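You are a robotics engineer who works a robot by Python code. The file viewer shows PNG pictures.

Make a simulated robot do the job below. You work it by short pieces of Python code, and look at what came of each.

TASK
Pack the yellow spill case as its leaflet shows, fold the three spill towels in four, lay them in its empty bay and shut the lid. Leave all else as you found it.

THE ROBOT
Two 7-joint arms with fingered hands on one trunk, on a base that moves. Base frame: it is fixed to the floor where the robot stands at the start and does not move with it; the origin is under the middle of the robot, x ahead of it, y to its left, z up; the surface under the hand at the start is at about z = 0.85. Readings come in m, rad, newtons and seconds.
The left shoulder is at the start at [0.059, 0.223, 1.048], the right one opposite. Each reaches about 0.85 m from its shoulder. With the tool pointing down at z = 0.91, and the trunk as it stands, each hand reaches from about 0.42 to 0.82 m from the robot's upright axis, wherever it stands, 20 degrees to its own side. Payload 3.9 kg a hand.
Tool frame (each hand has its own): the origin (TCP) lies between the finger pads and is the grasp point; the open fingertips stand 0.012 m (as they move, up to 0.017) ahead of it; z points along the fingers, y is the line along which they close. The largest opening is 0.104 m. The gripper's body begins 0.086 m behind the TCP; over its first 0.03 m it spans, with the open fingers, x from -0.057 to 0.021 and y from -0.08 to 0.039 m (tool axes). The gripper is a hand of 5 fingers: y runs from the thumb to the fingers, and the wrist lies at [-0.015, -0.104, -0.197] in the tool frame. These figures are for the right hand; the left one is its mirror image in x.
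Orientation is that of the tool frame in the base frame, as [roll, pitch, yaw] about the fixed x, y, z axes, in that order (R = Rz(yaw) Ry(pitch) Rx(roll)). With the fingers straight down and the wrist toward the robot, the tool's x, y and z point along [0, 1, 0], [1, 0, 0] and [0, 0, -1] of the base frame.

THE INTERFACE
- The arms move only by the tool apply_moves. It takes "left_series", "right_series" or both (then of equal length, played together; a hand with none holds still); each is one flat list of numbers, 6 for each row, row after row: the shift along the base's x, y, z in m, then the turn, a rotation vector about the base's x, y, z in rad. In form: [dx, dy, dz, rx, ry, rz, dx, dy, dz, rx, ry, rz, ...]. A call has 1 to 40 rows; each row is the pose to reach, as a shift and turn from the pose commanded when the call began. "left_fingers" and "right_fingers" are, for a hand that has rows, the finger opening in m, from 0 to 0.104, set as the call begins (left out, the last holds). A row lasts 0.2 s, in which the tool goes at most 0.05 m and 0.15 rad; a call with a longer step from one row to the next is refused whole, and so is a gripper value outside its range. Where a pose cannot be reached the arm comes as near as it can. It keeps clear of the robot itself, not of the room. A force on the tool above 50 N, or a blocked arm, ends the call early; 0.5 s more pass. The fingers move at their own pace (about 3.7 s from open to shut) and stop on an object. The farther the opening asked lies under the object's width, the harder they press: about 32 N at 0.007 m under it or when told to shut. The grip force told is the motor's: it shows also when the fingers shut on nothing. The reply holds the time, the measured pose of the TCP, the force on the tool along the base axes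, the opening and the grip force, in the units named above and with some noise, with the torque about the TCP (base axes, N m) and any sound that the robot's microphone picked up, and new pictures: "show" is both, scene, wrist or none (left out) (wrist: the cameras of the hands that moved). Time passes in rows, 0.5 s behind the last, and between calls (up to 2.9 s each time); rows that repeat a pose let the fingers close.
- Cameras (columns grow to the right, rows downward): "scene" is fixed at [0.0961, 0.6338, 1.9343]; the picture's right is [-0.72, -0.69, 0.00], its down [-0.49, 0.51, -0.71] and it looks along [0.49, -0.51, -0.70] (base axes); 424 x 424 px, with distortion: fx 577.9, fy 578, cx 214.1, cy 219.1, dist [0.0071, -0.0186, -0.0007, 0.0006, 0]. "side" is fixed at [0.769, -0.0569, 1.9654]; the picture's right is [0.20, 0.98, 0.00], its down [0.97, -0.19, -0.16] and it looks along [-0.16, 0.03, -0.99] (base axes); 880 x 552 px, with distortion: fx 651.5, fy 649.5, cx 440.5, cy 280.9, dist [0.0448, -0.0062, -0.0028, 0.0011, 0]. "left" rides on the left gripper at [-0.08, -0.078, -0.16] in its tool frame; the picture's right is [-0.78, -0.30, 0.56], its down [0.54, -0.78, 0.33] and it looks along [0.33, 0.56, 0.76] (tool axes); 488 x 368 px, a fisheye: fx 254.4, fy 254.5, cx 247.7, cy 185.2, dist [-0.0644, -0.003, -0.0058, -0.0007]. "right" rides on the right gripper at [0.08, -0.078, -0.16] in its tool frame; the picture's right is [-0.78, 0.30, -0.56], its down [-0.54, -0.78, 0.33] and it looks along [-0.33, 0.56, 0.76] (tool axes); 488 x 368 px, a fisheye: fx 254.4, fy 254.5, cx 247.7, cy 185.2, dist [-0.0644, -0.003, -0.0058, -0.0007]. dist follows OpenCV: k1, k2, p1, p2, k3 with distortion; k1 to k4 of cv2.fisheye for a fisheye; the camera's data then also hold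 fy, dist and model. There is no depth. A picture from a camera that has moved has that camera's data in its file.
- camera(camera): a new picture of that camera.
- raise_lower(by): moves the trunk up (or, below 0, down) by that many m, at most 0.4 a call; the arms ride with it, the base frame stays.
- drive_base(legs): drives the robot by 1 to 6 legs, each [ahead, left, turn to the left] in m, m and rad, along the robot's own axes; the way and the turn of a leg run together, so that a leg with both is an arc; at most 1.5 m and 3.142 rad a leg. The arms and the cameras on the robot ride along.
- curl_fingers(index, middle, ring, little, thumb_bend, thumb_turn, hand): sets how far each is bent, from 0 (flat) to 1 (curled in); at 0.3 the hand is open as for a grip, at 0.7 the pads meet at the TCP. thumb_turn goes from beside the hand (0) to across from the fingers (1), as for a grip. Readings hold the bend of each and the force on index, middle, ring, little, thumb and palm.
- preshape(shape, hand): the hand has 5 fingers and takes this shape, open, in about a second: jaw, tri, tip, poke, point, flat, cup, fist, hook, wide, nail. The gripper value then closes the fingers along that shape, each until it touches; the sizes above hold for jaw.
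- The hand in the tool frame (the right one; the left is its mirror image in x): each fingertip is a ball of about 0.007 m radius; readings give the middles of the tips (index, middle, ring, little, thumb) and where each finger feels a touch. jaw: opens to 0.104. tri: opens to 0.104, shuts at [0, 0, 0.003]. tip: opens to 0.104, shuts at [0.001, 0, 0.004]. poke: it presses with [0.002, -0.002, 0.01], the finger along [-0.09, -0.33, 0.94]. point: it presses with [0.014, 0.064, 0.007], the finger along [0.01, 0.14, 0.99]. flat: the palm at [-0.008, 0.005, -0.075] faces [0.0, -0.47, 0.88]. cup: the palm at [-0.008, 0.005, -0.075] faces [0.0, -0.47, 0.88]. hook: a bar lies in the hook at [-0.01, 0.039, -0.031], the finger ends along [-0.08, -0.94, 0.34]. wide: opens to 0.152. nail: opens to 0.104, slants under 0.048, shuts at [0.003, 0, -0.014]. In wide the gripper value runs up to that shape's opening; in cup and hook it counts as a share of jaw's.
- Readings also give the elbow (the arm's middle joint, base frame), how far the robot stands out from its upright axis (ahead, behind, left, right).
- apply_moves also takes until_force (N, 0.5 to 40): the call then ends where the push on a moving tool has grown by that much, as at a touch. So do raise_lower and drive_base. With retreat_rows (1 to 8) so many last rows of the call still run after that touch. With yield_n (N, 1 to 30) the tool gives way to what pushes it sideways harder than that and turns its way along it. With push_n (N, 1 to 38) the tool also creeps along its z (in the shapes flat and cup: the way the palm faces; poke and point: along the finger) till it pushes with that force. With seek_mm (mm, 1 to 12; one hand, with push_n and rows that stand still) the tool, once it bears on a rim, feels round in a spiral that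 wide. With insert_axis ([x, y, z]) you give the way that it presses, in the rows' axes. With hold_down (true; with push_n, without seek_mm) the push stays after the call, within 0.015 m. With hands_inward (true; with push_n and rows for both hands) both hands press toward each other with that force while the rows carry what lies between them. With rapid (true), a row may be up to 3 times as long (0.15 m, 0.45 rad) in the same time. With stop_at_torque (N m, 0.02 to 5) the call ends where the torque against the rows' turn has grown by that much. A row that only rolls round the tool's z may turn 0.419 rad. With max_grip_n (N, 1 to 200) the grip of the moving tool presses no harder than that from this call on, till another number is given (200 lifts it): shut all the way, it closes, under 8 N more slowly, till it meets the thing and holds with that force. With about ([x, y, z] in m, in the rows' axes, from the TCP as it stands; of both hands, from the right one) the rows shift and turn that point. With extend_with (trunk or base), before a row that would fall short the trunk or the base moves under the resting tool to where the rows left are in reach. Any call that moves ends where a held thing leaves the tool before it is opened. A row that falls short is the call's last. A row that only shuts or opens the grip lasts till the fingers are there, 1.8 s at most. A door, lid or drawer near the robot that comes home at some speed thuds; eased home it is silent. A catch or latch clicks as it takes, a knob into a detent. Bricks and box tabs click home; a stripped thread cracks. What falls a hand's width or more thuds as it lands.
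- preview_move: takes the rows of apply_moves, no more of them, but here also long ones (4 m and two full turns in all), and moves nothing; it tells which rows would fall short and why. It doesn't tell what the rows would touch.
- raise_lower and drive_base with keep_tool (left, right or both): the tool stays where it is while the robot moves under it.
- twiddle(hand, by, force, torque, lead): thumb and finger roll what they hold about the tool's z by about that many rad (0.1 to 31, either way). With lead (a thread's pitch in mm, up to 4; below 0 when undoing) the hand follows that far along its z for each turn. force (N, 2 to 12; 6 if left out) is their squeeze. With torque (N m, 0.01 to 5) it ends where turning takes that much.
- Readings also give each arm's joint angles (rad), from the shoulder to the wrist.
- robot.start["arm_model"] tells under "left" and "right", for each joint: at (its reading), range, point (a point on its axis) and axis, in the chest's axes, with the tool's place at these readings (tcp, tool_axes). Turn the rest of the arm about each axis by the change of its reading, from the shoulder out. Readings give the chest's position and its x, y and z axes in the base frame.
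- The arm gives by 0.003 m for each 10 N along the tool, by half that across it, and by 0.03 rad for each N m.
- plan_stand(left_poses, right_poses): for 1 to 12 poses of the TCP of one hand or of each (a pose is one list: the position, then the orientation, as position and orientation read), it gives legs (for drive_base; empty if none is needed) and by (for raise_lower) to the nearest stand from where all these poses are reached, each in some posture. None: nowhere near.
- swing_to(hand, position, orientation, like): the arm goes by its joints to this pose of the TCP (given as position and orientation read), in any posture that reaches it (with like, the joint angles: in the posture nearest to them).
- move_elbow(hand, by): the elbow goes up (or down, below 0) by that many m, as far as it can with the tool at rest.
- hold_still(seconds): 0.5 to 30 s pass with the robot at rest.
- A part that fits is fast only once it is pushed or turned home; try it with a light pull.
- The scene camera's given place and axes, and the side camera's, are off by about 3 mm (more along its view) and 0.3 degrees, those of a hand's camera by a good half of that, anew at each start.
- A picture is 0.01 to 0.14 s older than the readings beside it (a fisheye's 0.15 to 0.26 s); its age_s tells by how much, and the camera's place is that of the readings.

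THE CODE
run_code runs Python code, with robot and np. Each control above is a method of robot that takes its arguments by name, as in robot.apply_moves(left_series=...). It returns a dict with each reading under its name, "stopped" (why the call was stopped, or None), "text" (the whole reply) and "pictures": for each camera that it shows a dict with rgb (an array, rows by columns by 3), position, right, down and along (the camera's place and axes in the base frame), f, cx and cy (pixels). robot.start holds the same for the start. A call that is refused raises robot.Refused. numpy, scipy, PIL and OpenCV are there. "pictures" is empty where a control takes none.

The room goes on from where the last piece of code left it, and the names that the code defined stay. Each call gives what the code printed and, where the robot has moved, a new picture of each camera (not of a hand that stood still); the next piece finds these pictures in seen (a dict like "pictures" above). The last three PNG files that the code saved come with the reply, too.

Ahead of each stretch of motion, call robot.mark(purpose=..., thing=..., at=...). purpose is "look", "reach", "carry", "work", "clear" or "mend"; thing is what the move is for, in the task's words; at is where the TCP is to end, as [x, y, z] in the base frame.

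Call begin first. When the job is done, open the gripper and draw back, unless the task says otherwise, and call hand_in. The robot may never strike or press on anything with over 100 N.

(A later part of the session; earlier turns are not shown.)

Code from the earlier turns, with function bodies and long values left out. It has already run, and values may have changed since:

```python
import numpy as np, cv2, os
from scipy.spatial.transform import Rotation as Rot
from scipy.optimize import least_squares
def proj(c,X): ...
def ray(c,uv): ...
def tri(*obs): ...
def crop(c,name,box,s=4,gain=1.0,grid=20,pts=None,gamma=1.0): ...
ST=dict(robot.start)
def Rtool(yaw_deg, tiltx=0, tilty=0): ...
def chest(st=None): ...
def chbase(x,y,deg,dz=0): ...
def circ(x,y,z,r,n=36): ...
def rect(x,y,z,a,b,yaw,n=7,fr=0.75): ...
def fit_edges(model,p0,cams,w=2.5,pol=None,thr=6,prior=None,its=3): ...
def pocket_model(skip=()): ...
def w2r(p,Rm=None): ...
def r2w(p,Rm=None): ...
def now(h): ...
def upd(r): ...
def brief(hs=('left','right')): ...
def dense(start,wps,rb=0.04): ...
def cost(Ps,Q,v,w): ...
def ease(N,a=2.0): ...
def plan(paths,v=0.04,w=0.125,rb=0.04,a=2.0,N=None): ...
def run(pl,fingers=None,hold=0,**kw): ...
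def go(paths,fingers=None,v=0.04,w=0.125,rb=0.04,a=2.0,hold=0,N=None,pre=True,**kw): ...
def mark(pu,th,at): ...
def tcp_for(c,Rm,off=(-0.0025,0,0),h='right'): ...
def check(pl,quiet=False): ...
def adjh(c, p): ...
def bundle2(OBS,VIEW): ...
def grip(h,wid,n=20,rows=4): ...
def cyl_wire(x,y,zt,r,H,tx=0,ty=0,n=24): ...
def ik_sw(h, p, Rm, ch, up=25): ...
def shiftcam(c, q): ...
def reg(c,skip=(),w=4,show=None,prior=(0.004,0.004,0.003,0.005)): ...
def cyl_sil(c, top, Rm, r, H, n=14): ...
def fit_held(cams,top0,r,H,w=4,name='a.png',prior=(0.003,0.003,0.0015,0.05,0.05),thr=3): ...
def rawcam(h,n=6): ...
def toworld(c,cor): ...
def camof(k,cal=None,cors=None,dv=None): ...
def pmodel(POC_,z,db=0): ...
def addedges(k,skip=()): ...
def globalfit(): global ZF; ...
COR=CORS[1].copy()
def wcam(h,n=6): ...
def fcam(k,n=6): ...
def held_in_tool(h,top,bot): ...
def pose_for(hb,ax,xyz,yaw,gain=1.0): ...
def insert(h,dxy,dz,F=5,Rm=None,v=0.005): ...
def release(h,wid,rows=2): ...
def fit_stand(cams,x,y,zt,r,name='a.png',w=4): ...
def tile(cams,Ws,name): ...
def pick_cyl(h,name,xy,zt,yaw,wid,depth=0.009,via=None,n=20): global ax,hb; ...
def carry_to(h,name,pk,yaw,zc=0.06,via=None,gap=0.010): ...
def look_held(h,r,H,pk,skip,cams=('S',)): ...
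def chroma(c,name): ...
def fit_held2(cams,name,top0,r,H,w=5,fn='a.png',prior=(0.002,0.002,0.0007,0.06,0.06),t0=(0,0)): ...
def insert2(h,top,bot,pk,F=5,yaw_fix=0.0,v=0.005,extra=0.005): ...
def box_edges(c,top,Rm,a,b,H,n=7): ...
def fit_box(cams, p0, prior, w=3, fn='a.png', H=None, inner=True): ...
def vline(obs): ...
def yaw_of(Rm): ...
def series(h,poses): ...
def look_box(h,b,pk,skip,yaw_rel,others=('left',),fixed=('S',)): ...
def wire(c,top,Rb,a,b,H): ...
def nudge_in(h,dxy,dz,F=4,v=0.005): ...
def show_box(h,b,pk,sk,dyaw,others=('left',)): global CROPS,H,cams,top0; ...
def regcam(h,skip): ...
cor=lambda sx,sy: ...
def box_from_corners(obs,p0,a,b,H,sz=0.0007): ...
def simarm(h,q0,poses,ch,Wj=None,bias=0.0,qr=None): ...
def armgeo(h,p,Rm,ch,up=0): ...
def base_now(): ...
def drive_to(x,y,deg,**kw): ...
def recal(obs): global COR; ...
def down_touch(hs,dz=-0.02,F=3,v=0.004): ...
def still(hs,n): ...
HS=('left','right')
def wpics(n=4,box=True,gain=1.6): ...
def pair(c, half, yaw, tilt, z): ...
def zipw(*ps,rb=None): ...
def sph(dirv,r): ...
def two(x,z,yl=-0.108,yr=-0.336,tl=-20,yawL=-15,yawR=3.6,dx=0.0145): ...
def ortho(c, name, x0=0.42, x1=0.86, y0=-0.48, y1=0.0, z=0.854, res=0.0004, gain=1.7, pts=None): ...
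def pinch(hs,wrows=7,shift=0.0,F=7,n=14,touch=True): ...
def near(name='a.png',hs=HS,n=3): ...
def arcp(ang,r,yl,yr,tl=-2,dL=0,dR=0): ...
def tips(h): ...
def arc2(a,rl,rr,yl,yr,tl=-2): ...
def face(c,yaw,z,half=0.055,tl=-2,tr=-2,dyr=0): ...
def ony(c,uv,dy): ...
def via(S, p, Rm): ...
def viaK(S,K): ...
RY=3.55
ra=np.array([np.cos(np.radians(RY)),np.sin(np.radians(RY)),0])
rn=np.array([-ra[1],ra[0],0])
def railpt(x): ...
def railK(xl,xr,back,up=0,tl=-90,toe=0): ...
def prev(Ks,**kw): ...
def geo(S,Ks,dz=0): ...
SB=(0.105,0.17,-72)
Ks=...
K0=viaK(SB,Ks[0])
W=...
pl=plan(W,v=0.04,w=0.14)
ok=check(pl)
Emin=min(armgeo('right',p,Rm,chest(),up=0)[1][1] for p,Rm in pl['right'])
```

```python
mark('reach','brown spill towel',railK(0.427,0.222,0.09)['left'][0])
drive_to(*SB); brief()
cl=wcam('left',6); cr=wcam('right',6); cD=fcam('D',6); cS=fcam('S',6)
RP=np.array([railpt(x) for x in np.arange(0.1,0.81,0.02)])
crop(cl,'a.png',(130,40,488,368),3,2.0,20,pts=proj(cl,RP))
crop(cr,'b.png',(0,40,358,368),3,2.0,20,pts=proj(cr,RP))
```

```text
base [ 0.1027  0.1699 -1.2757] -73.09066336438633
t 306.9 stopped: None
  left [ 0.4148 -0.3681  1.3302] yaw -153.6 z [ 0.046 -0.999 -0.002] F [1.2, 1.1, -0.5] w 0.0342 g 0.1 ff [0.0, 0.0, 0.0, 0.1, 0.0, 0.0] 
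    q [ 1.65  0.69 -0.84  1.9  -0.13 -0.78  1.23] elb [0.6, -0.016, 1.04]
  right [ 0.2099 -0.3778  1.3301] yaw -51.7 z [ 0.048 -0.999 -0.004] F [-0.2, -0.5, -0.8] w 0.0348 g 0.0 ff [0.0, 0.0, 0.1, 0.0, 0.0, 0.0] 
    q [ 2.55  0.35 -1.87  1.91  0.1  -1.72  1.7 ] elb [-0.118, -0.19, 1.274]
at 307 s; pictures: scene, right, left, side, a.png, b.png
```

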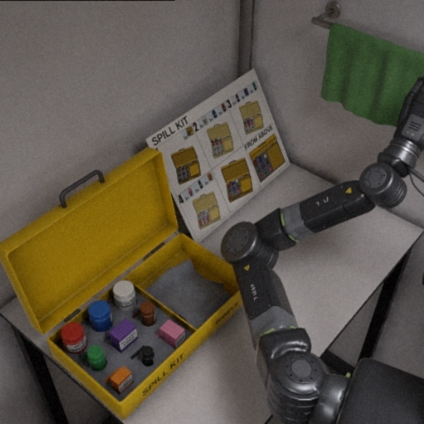

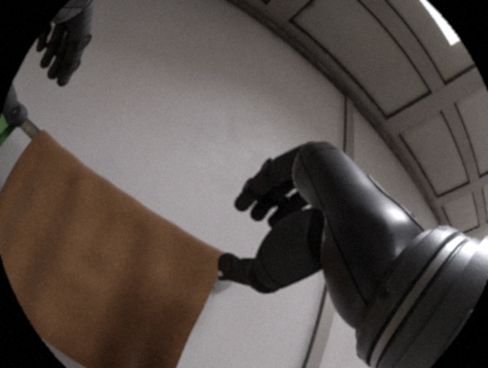

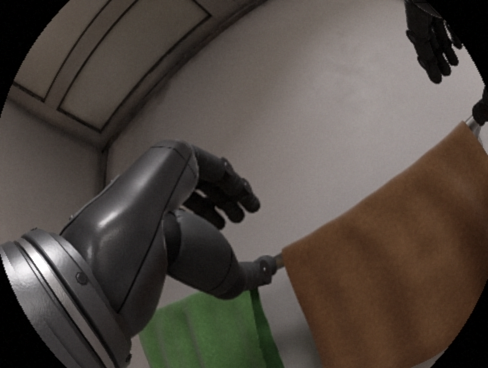

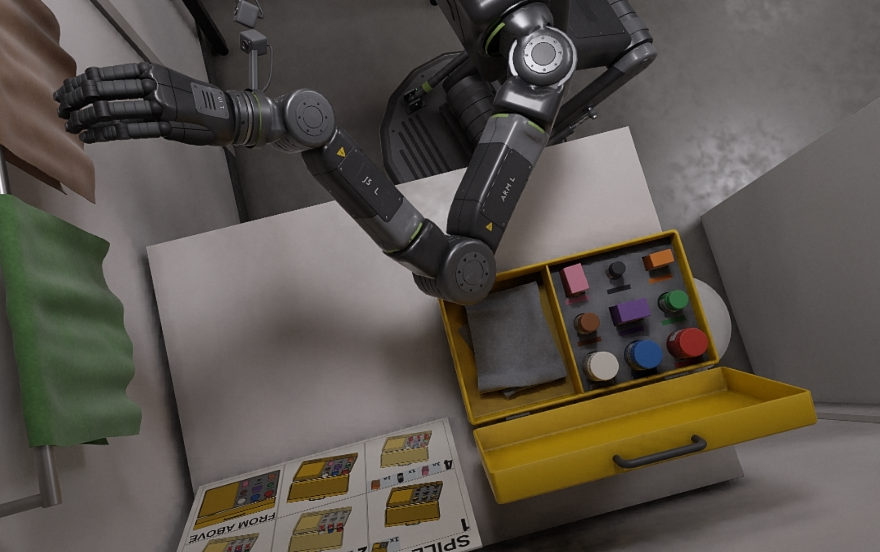

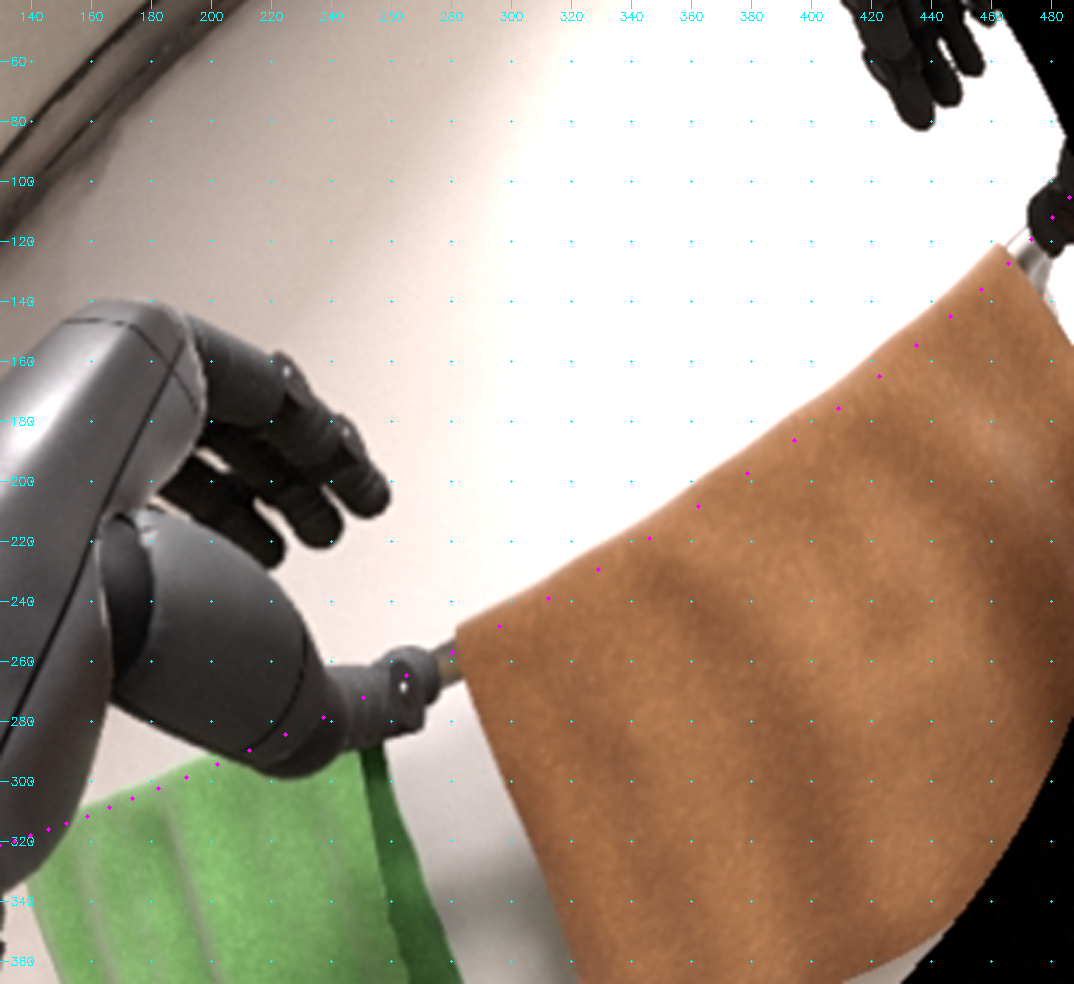

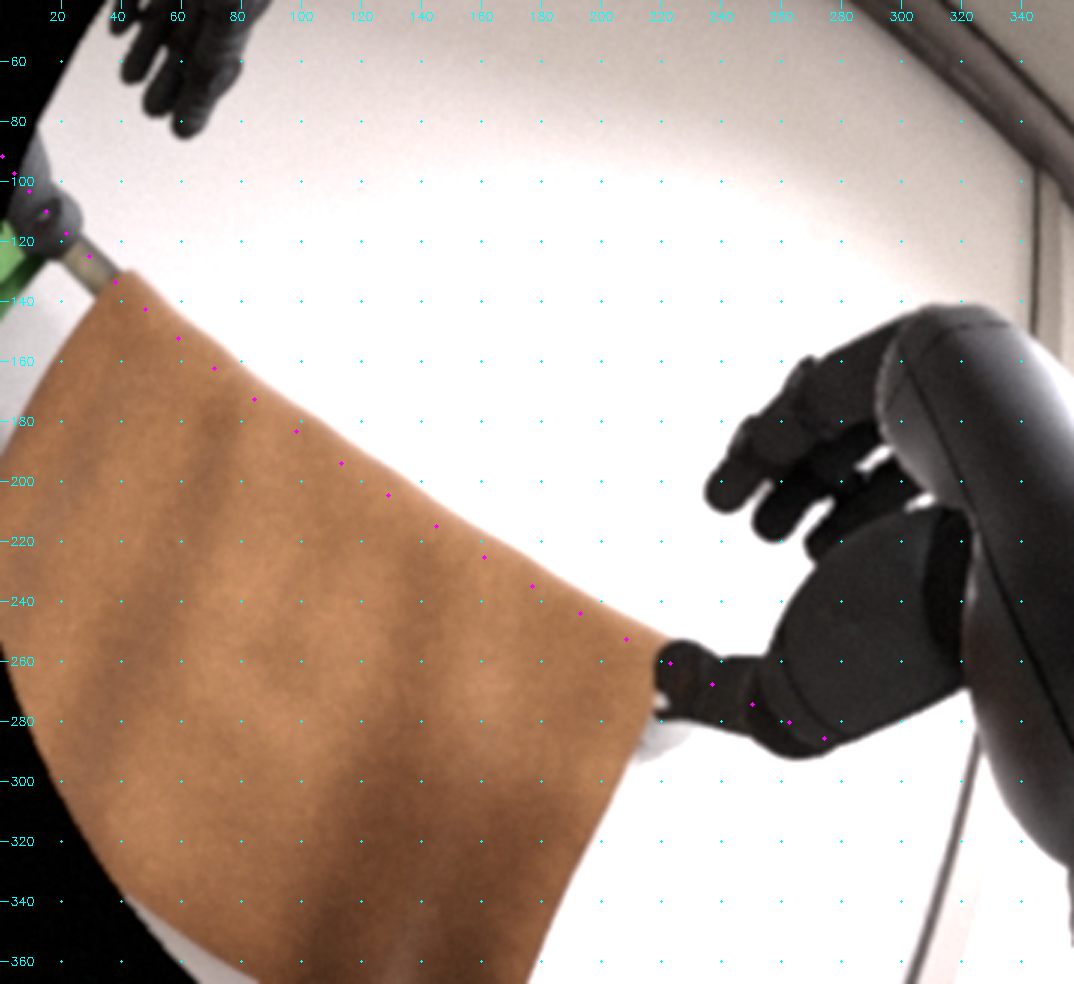

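```python
def wtips(h):
    p,Rm=now(h); return p+np.array(ST[h+'_fingertips'])@Rm.T
pL,RL=now('left')
def w_of(pt):
    return toworld({'position':np.array(pt,float),'right':np.zeros(3),'down':np.zeros(3),'along':np.zeros(3)},COR)['position']
wr=pL+RL@np.array([0.0149,-0.1044,-0.1973])
P=np.r_[wtips('left'),[cl['position'],cr['position'],wr,w_of(ST['left_elbow'])]]
crop(cD,'a.png',(30,0,350,170),4.5,1.8,0,pts=proj(cD,P))
crop(cl,'b.png',(240,220,330,310),10,2.0,10,pts=proj(cl,RP))
crop(cr,'c.png',(0,100,70,170),12,2.0,10,pts=proj(cr,RP))
```

```text
at 307 s; pictures: a.png, b.png, c.png
```

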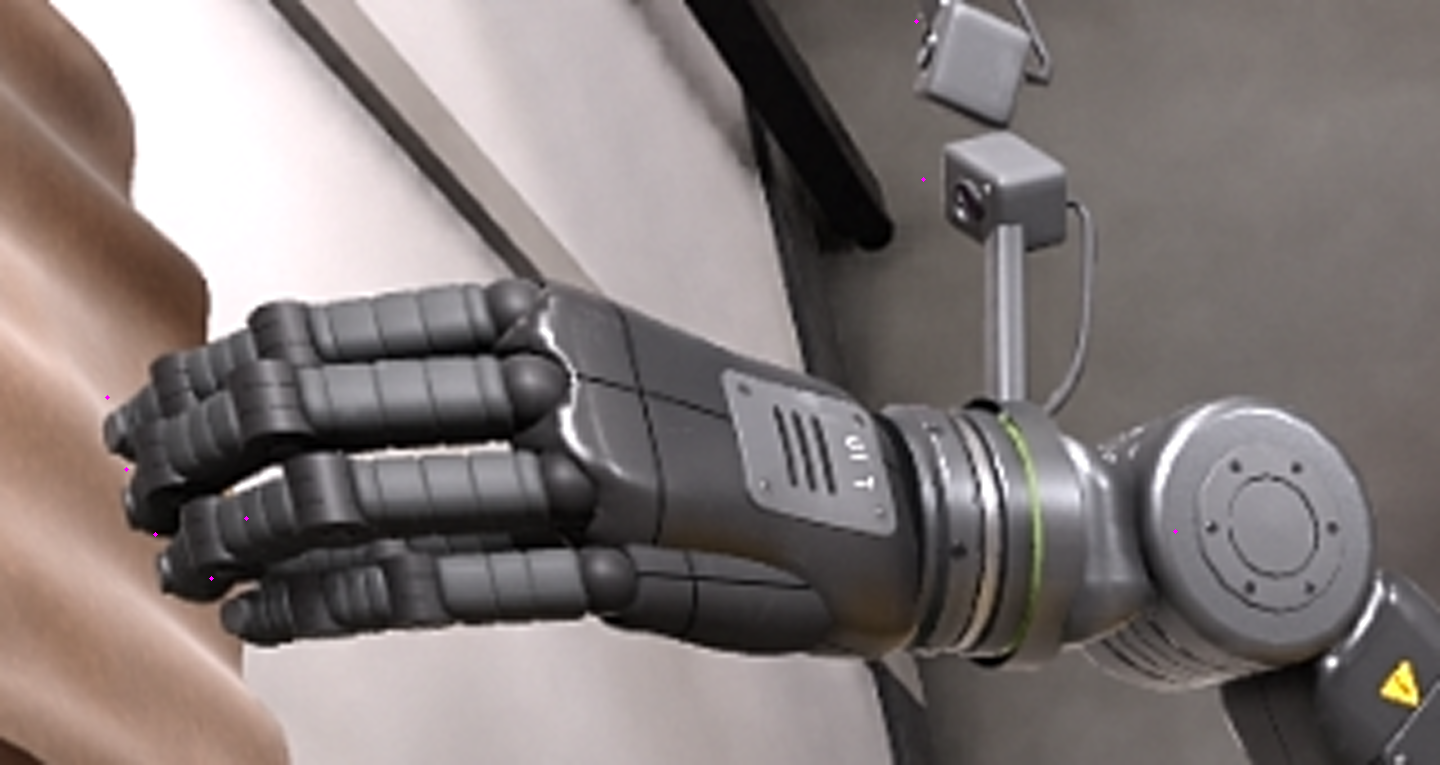

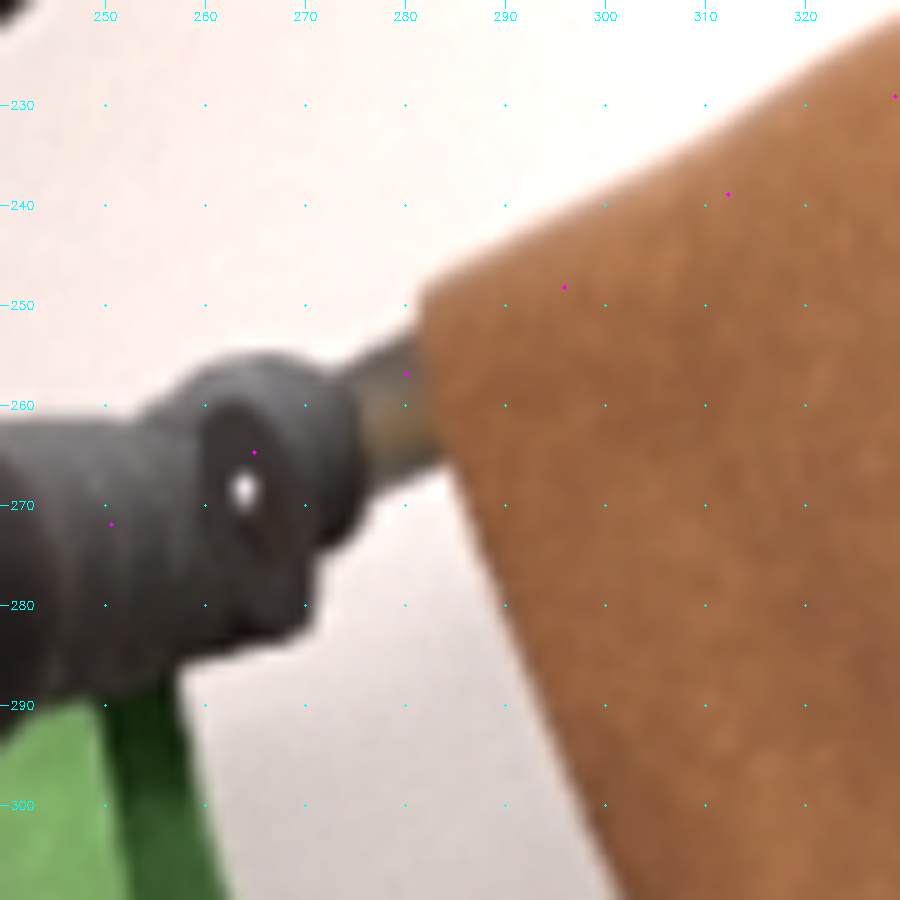

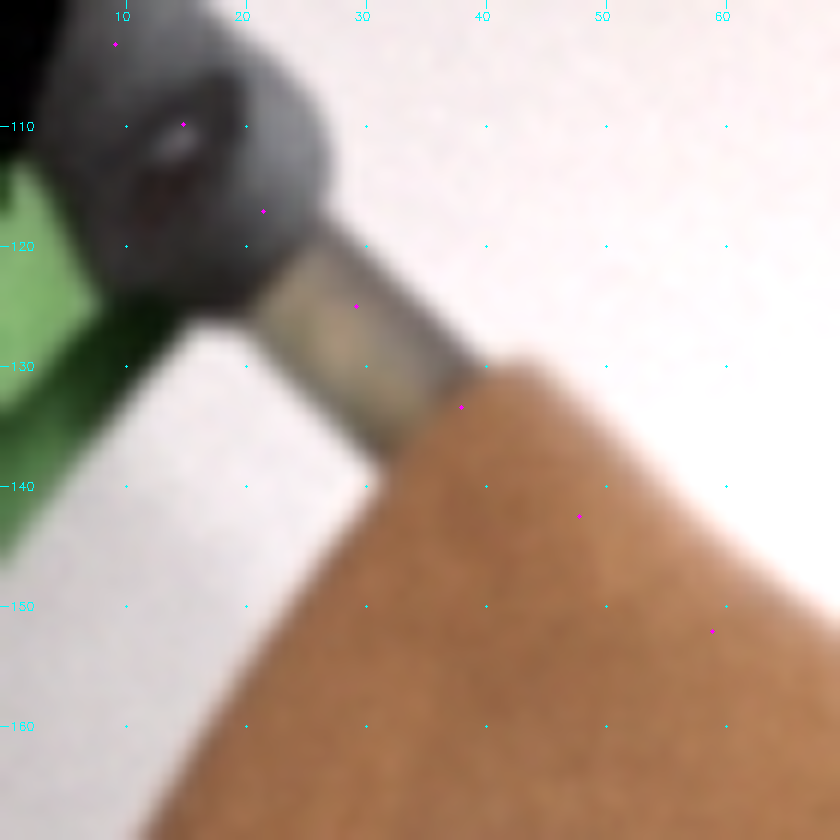

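```python
def recal2(fix=(),hand=(),rail=(),prior=0.01):
    # fix: (fixed cam, uv, robot point as now reckoned); hand: (hand cam, uv, true point); rail: (hand cam, uv on the rail's axis)
    global COR
    c0=np.r_[base_now()[:2],0]
    def TP(q,p): return Rot.from_euler('z',q[2]).as_matrix()@(np.array(p)-c0)+c0+[q[0],q[1],0]
    def T(q,c):
        o=dict(c); Rz=Rot.from_euler('z',q[2]).as_matrix(); o['position']=TP(q,c['position'])
        for k in('right','down','along'): o[k]=Rz@c[k]
        return o
    def f(q):
        e=[proj(c,TP(q,P_))[0]-uv for c,uv,P_ in fix]+[proj(T(q,c),X)[0]-uv for c,uv,X in hand]
        for c,uv in rail:
            cc=T(q,c); d=ray(cc,uv); m=np.cross(d,ra); m/=np.linalg.norm(m); e.append([m@(railpt(0.5)-cc['position'])/0.0015])
        return np.r_[np.concatenate(e),q[:2]/prior,q[2]/0.02]
    s=least_squares(f,np.zeros(3),loss='soft_l1',x_scale=1e-3); q=s.x; print('shift',q,'res',s.fun.round(1))
    Rz=Rot.from_euler('z',q[2]).as_matrix(); t=TP(q,np.zeros(3))
    th=COR[2]-q[2]; tt=np.r_[COR[:2],0]-Rot.from_euler('z',th).as_matrix()@t; COR=np.r_[tt[:2],th]; print('COR',COR,'base',base_now()[:2],np.degrees(base_now()[2]))
tp=wtips('left')
fix=[(cD,np.array(uv),tp[i]) for i,uv in enumerate([(56.6,95.5),(61.3,111.9),(69.5,127.3),(83.5,136.4)])]
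fix+=[(cD,np.array((30+968/4.5-0.5,200/4.5-0.5)),cl['position']-0.006*cl['along']),(cD,np.array((30+932/4.5-0.5,45/4.5-0.5)),cr['position']-0.006*cr['along'])]
recal2(fix=fix,rail=[(cl,(279.5,260.8)),(cr,(29,128.5)),(cl,(469,124))],prior=0.005)
cl=wcam('left',6); cr=wcam('right',6)
def onrail(c,uv,r=0.0):
    d=ray(c,uv); o=np.array(c['position']); a0=railpt(0.5)
    A=np.array([d,-ra]).T; t=np.linalg.lstsq(A,a0-o,rcond=None)[0]; p=o+d*t[0]; return (a0+ra*t[1]).round(4),(p-(a0+ra*t[1])).round(4)
print('far edge',onrail(cl,(283,259)),onrail(cr,(35,134.5)))
print('near edge',onrail(cl,(468,125)))
print(tri((cl,(282,249)),(cr,(42.5,130))))
crop(cl,'a.png',(420,90,488,170),12,2.0,10,pts=proj(cl,RP))
crop(cr,'b.png',(170,230,270,330),9,2.0,10,pts=proj(cr,RP))
brief()
```

```text
shift [-0.0005 -0.0024  0.0185] res [ 1.4  0.7  1.1  0.2 -0.2 -0.8 -1.6 -0.4 -3.3 -0.6  3.1  1.7  1.8  1.4  0.6 -0.1 -0.5  0.9]
COR [-0.0032  0.0047 -0.0228] base [0.1022 0.1675] -72.02950427924786
far edge (array([ 0.4507, -0.4516,  1.3305]), array([ 0.    , -0.0008, -0.0026])) (array([ 0.4561, -0.4513,  1.3305]), array([ 0.    , -0.0007, -0.0022]))
near edge (array([ 0.1862, -0.468 ,  1.3305]), array([ 0.    , -0.0003, -0.0008]))
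(array([ 0.4379, -0.4325,  1.3316]), [0.0, 0.0])
t 306.9 stopped: None
  left [ 0.4241 -0.3647  1.3302] yaw -152.5 z [ 0.065 -0.998 -0.002] F [1.2, 1.1, -0.5] w 0.0342 g 0.1 ff [0.0, 0.0, 0.0, 0.1, 0.0, 0.0] 
    q [ 1.65  0.69 -0.84  1.9  -0.13 -0.78  1.23] elb [0.6, -0.016, 1.04]
  right [ 0.2195 -0.3781  1.3301] yaw -50.7 z [ 0.067 -0.998 -0.004] F [-0.2, -0.5, -0.8] w 0.0348 g 0.0 ff [0.0, 0.0, 0.1, 0.0, 0.0, 0.0] 
    q [ 2.55  0.35 -1.87  1.91  0.1  -1.72  1.7 ] elb [-0.118, -0.19, 1.274]
at 307 s; pictures: a.png, b.png
```

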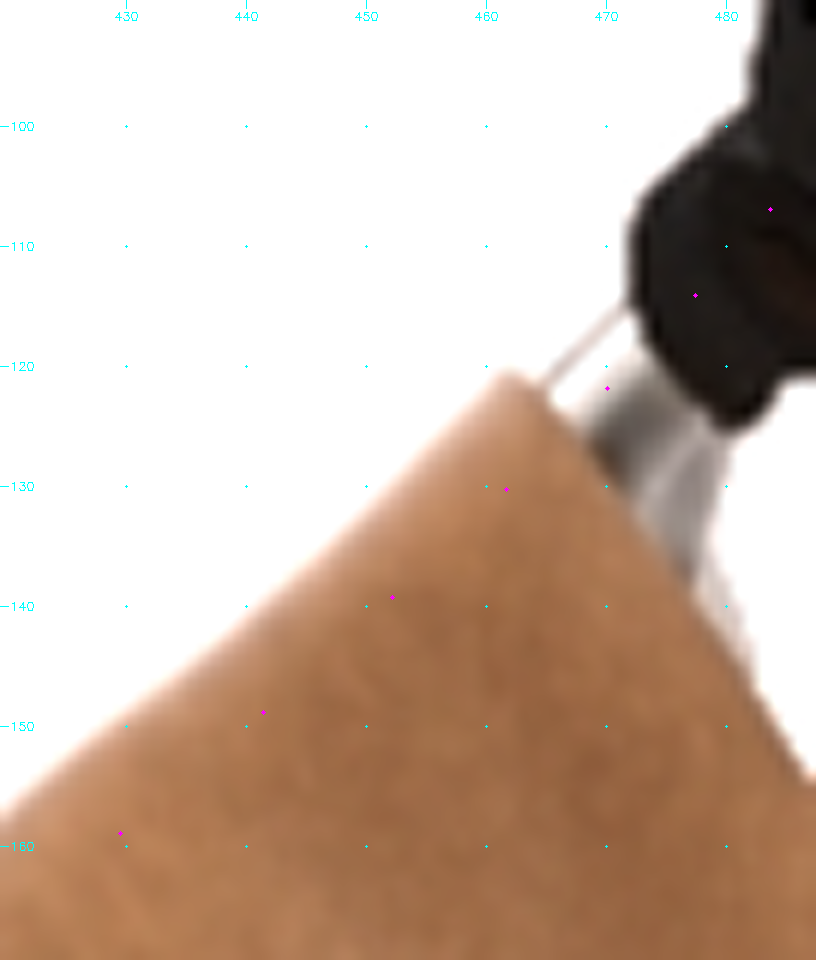

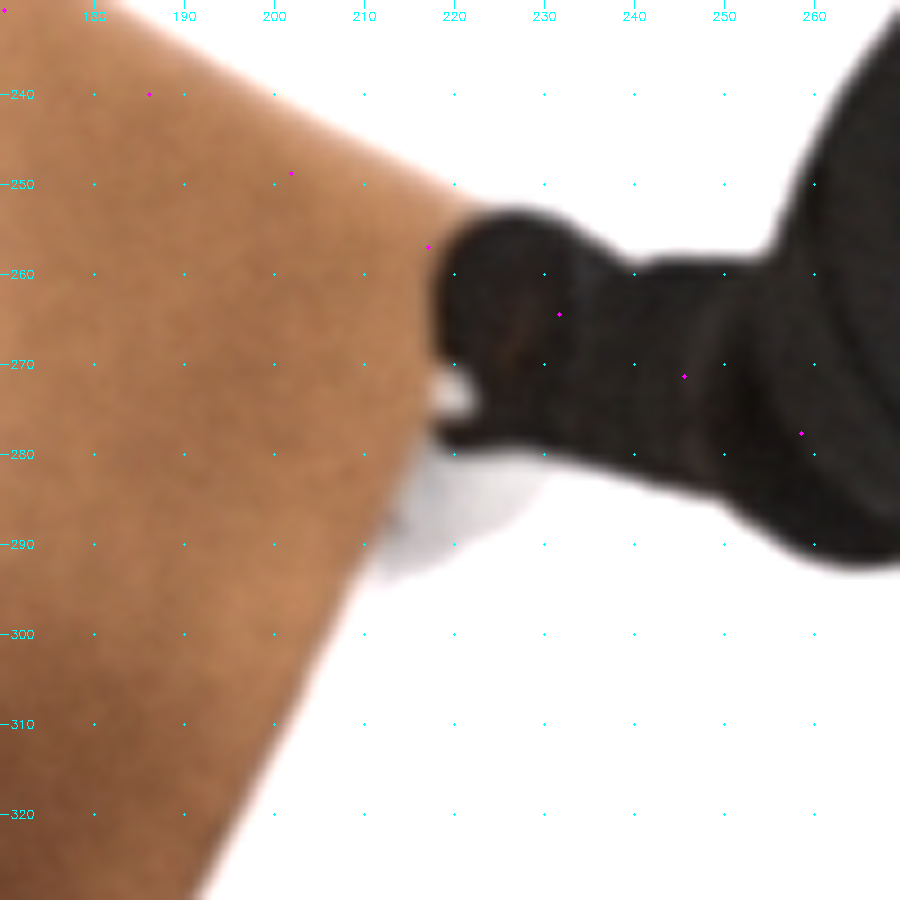

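```python
def railpt(x): return np.array([x,-0.4297+0.062*(x-0.804),1.3287])
K=railK(0.4245,0.2195,0.0025)
mark('reach','brown spill towel',K['left'][0])
pl=plan(zipw(railK(0.4245,0.2195,0.05),K),v=0.016); print(check(pl))
run(pl,hold=1,until_force=6); brief()
cl=wcam('left',5); cr=wcam('right',5)
crop(cl,'a.png',(170,140,370,340),4.5,2.0,0,pts=proj(cl,np.array([railpt(x) for x in np.arange(0.1,0.81,0.01)])))
crop(cr,'b.png',(118,140,318,340),4.5,2.0,0,pts=proj(cr,np.array([railpt(x) for x in np.arange(0.1,0.81,0.01)])))
```

```text
preview 8 rows: ['every row is in reach']
True
t 311.2 stopped: None
  left [ 0.4238 -0.4502  1.3284] yaw -162.7 z [ 0.065 -0.998 -0.001] F [1.3, 1.2, -0.5] w 0.0342 g 0.0 ff [0.0, 0.0, 0.0, 0.0, 0.0, 0.0] 
    q [ 1.65  0.5  -0.85  1.57 -0.28 -0.59  1.27] elb [0.557, -0.064, 1.037]
  right [ 0.2187 -0.463   1.3285] yaw 129.0 z [ 0.06  -0.998  0.003] F [0.1, -0.6, -0.8] w 0.0348 g 0.0 ff [0.0, 0.0, 0.0, 0.0, 0.0, 0.1] 
    q [ 2.45  0.36 -1.93  1.68 -0.01 -1.52  1.77] elb [-0.116, -0.211, 1.249]
  * left joints allow a turn about the tool's z of: [5.585, -3.316]
  * right joints allow a turn about the tool's z of: [1.745, -1.396]
at 312 s; pictures: scene, right, left, side, a.png, b.png
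```

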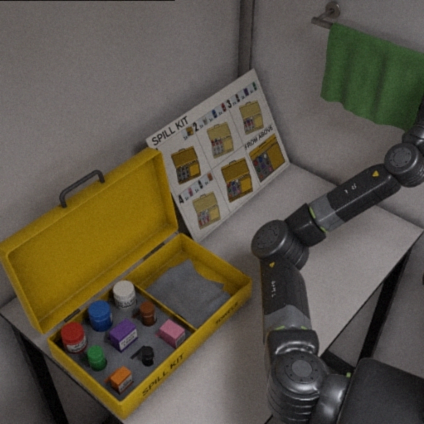

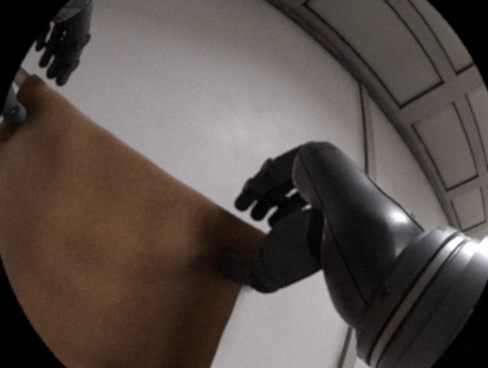

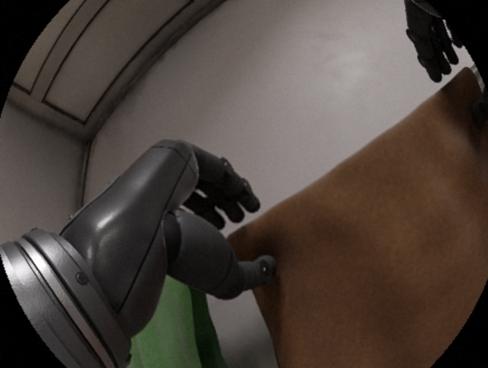

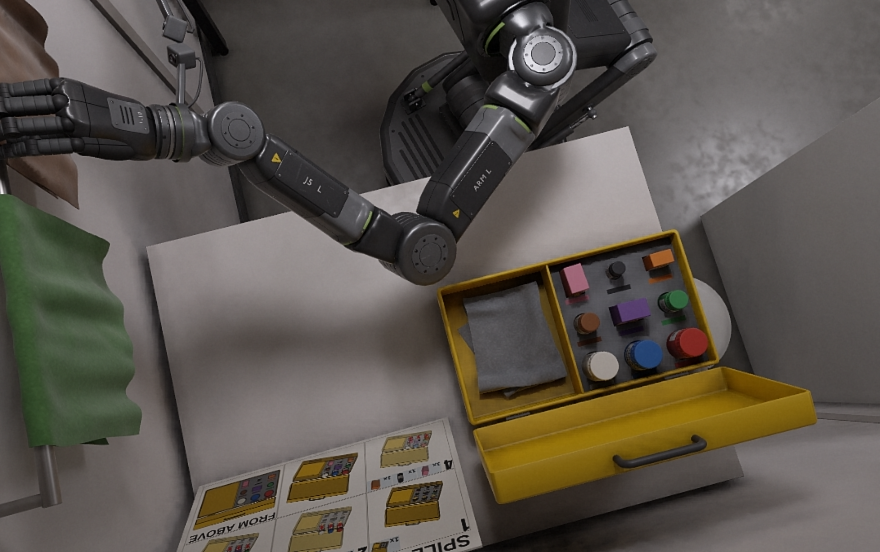

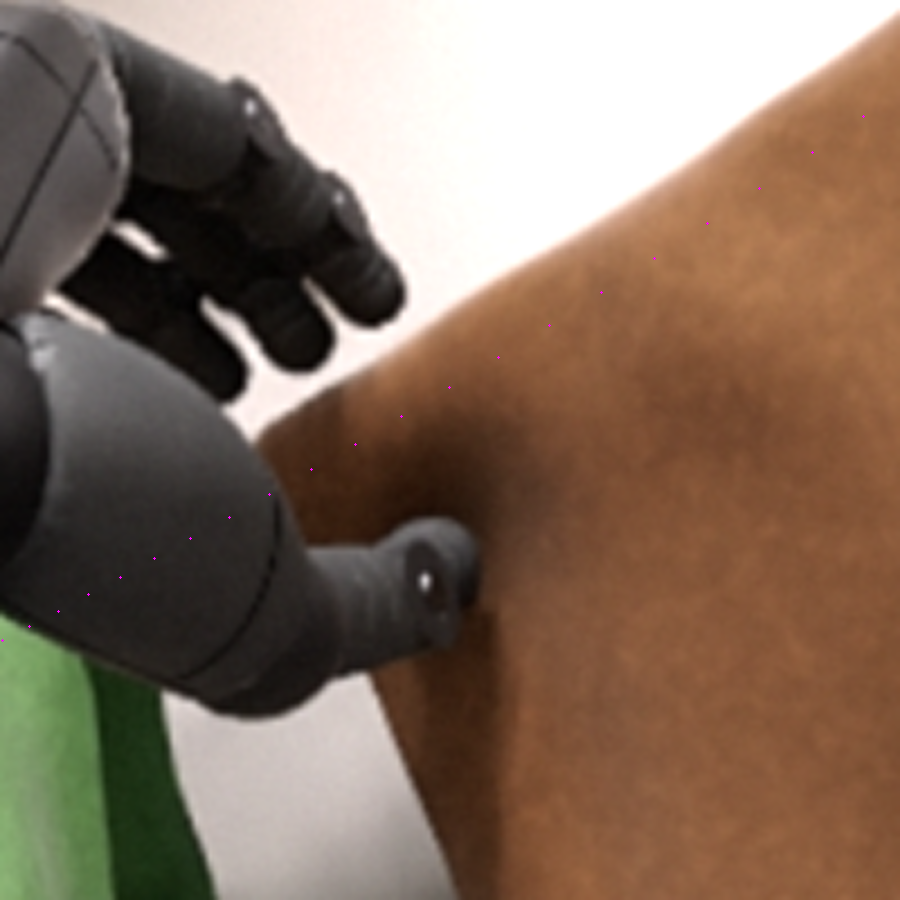

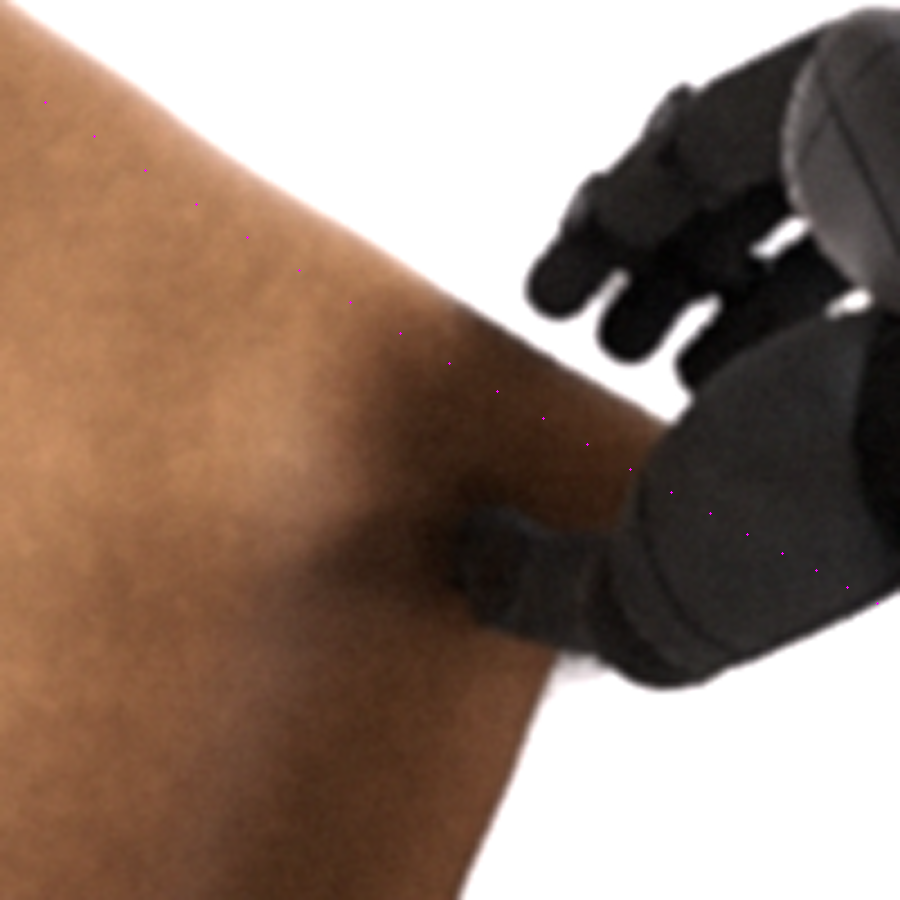

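```python
mark('work','brown spill towel',now('left')[0])
run(still(HS,6),{'left':0.0,'right':0.0},max_grip_n=8); brief()
for h in HS: print(np.array(ST[h+'_fingertips']))
print([ln for ln in ST['text'].split('\n') if 'touch' in ln])
near('a.png')
```

```text
t 314.4 stopped: None
  left [ 0.4235 -0.4463  1.3308] yaw 158.3 z [ 0.065 -0.998  0.004] F [1.1, 5.5, 1.7] w 0.0067 g 5.2 ff [0.3, 0.4, 1.1, 0.0, 0.5, 0.1] 
    q [ 1.65  0.5  -0.84  1.57 -0.29 -0.59  1.27] elb [0.557, -0.064, 1.038]
  right [ 0.2188 -0.46    1.3313] yaw 93.4 z [ 0.06  -0.998  0.007] F [0.1, 2.9, 1.2] w 0.0043 g 8.2 ff [1.7, 0.1, 0.2, 0.0, 0.1, 0.0] 
    q [ 2.45  0.36 -1.93  1.67 -0.02 -1.51  1.76] elb [-0.1151, -0.211, 1.249]
  * left joints allow a turn about the tool's z of: [5.585, -3.316]
  * right joints allow a turn about the tool's z of: [1.745, -1.396]
[[-0.007   0.0116  0.0045]
 [ 0.0107  0.0122  0.0054]
 [ 0.0279  0.0082  0.0003]
 [ 0.0437  0.0042 -0.0112]
 [ 0.0009 -0.0148  0.0033]]
[[ 0.0061  0.011   0.0053]
 [-0.0106  0.0131  0.0052]
 [-0.0279  0.0099  0.0009]
 [-0.0429  0.0033 -0.0111]
 [-0.0012 -0.0172  0.0041]]
['left_touch: [-, -, [0.0288, 0.0046, 0.0063], -, [0.0012, -0.009, 0.0069]]', 'right_touch: [[0.0064, 0.0056, 0.0061], -, -, -, -]']
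at 317 s; pictures: scene, right, left, side, a.png
```

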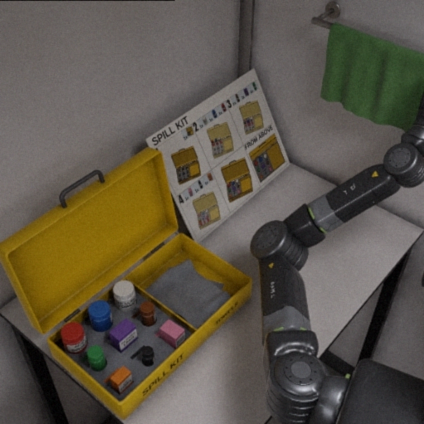

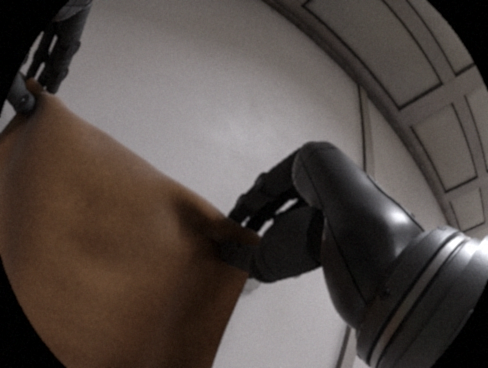

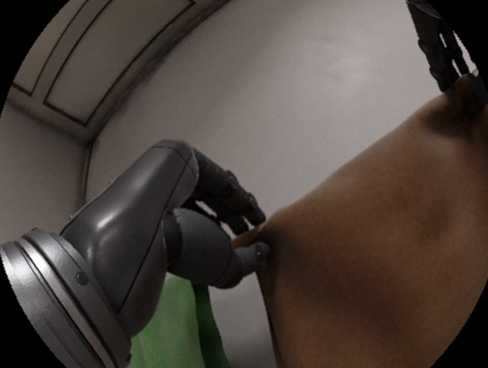

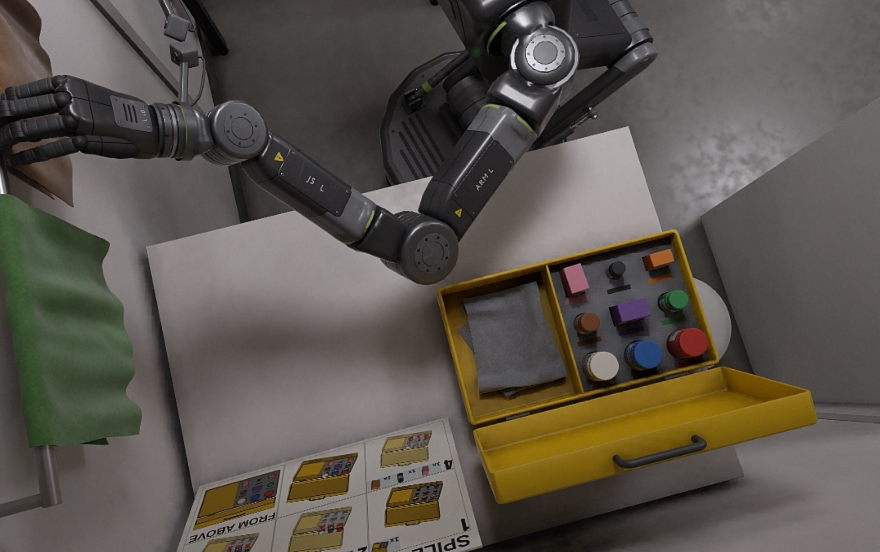

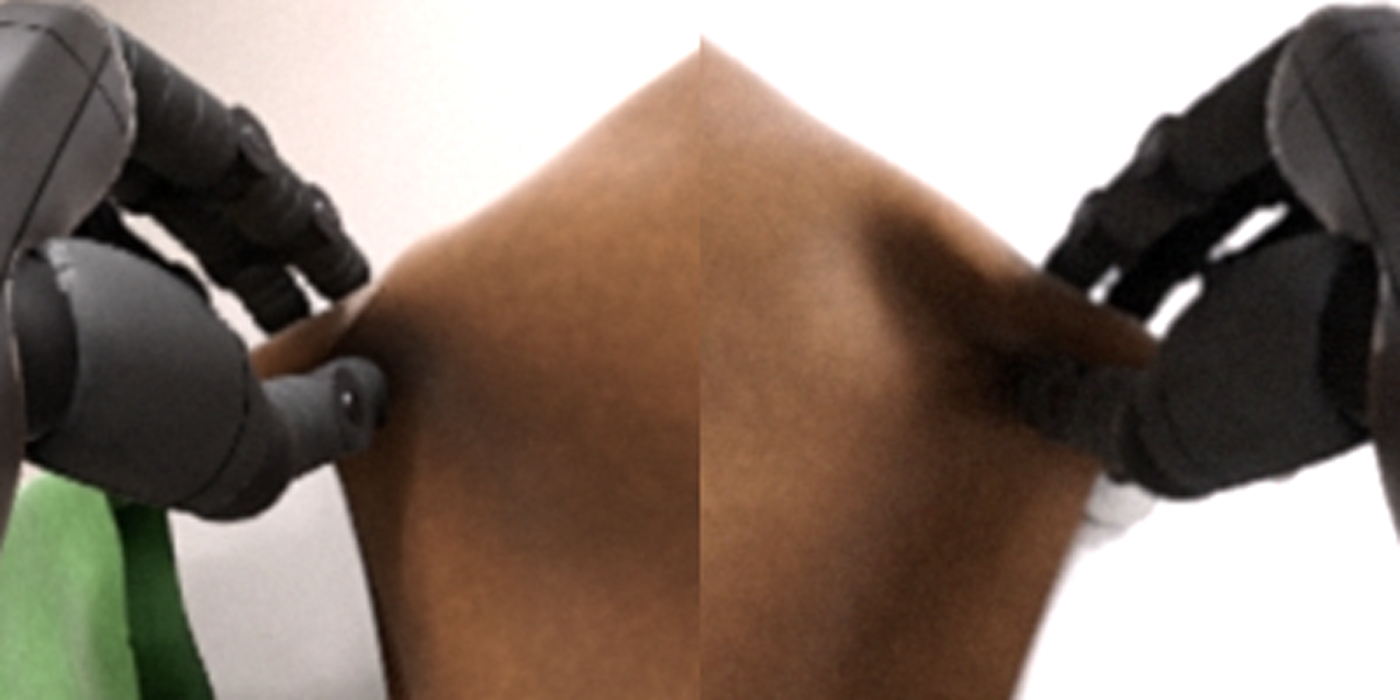

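```python
pl={}
for h in HS:
    p,Rm=now(h); pl[h]=[(p+rn*0.0012*(i+1),Rm) for i in range(11)]
run(pl,hold=1,max_grip_n=10); brief()
for h in HS: print(np.array(ST[h+'_fingertips'])[[0,1,2,4]])
near('a.png')
```

```text
t 322.8 stopped: None
  left [ 0.4231 -0.4376  1.3289] yaw -162.7 z [ 0.065 -0.998 -0.001] F [1.3, 1.5, -0.3] w 0.0041 g 9.9 ff [0.0, 0.0, 0.1, 0.0, 0.1, 0.1] 
    q [ 1.64  0.52 -0.84  1.62 -0.26 -0.62  1.26] elb [0.563, -0.058, 1.037]
  right [ 0.2182 -0.4495  1.3289] yaw 116.1 z [ 0.061 -0.998  0.005] F [0.1, 1.1, 0.9] w 0.0006 g 10.2 ff [0.0, 0.0, 0.0, 0.0, 0.0, 0.0] 
    q [ 2.47  0.36 -1.94  1.72  0.   -1.55  1.76] elb [-0.117, -0.207, 1.254]
  * left joints allow a turn about the tool's z of: [5.585, -3.316]
  * right joints allow a turn about the tool's z of: [1.571, -1.396]
[[-0.0061  0.0084  0.0041]
 [ 0.0111  0.0075  0.0044]
 [ 0.027   0.0054 -0.0002]
 [ 0.     -0.0065  0.0019]]
[[ 0.0073  0.0067  0.005 ]
 [-0.0111  0.008   0.0038]
 [-0.0268  0.0055 -0.0008]
 [-0.0012 -0.0068  0.0011]]
at 324 s; pictures: scene, right, left, side, a.png
```

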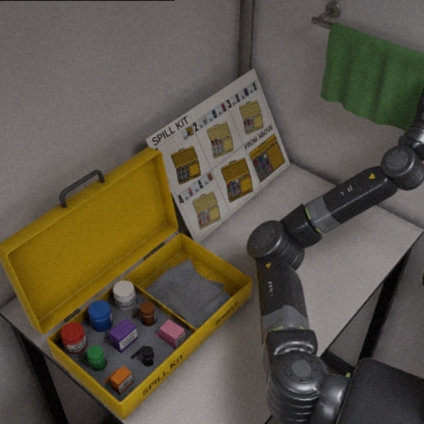

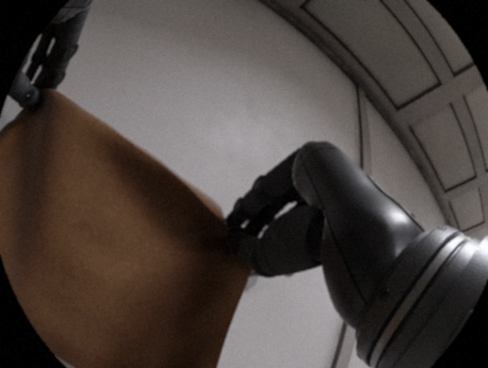

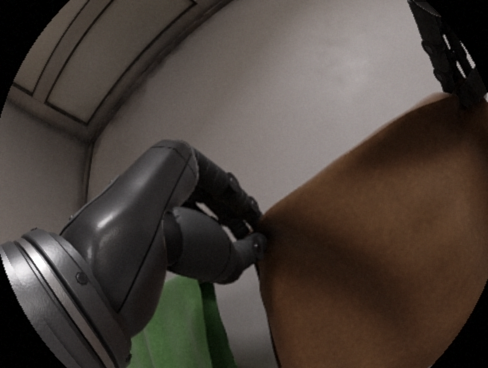

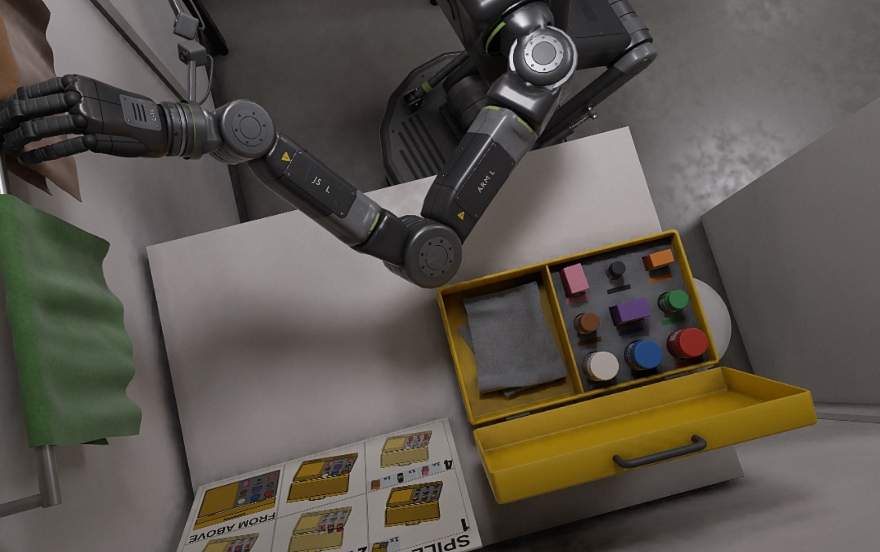

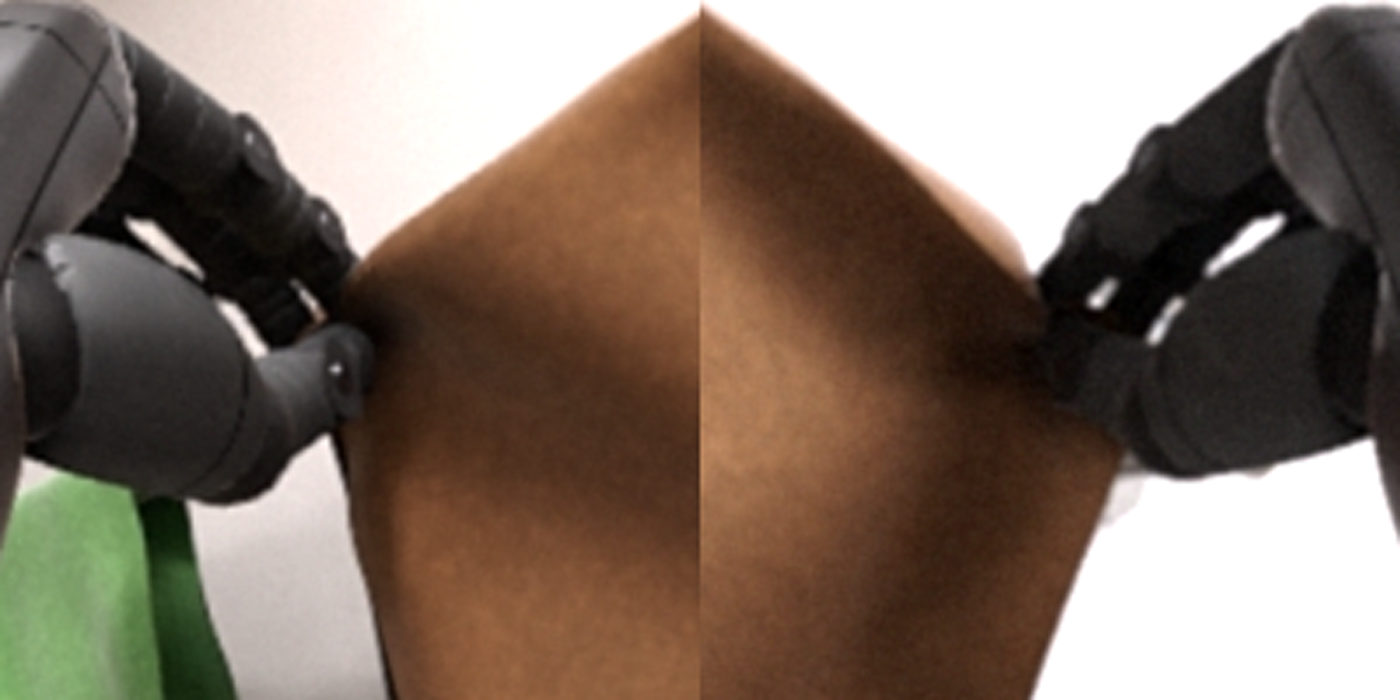

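```python
K=railK(0.4235,0.2205,0.05,0.02,-84)
mark('carry','brown spill towel',K['left'][0])
go(zipw(K),v=0.008,max_grip_n=14); brief()
cl=wcam('left',4); cr=wcam('right',4)
crop(cl,'a.png',(130,40,488,368),2.6,2.0,0)
crop(cr,'b.png',(0,40,358,368),2.6,2.0,0)
```

```text
t 325.8 stopped: None
  left [ 0.4204 -0.4029  1.3487] yaw -84.4 z [ 0.059 -0.993 -0.103] F [1.1, 0.9, -0.5] w 0.0017 g 13.9 ff [0.0, 0.0, 0.1, 0.0, 0.1, 0.1] 
    q [ 1.8   0.62 -0.92  1.72  0.05 -0.76  1.16] elb [0.585, -0.034, 1.078]
  right [ 0.2172 -0.4166  1.3486] yaw -84.2 z [ 0.064 -0.992 -0.111] F [0.0, -0.5, -0.7] w 0.0 g 14.1 ff [0.0, 0.1, 0.1, 0.1, 0.1, 0.0] 
    q [ 2.56  0.36 -1.84  1.76  0.21 -1.55  1.65] elb [-0.123, -0.188, 1.274]
  * left joints allow a turn about the tool's z of: [3.491, -3.316]
  * right joints allow a turn about the tool's z of: [1.571, -1.222]
at 326 s; pictures: scene, right, left, side, a.png, b.png
```

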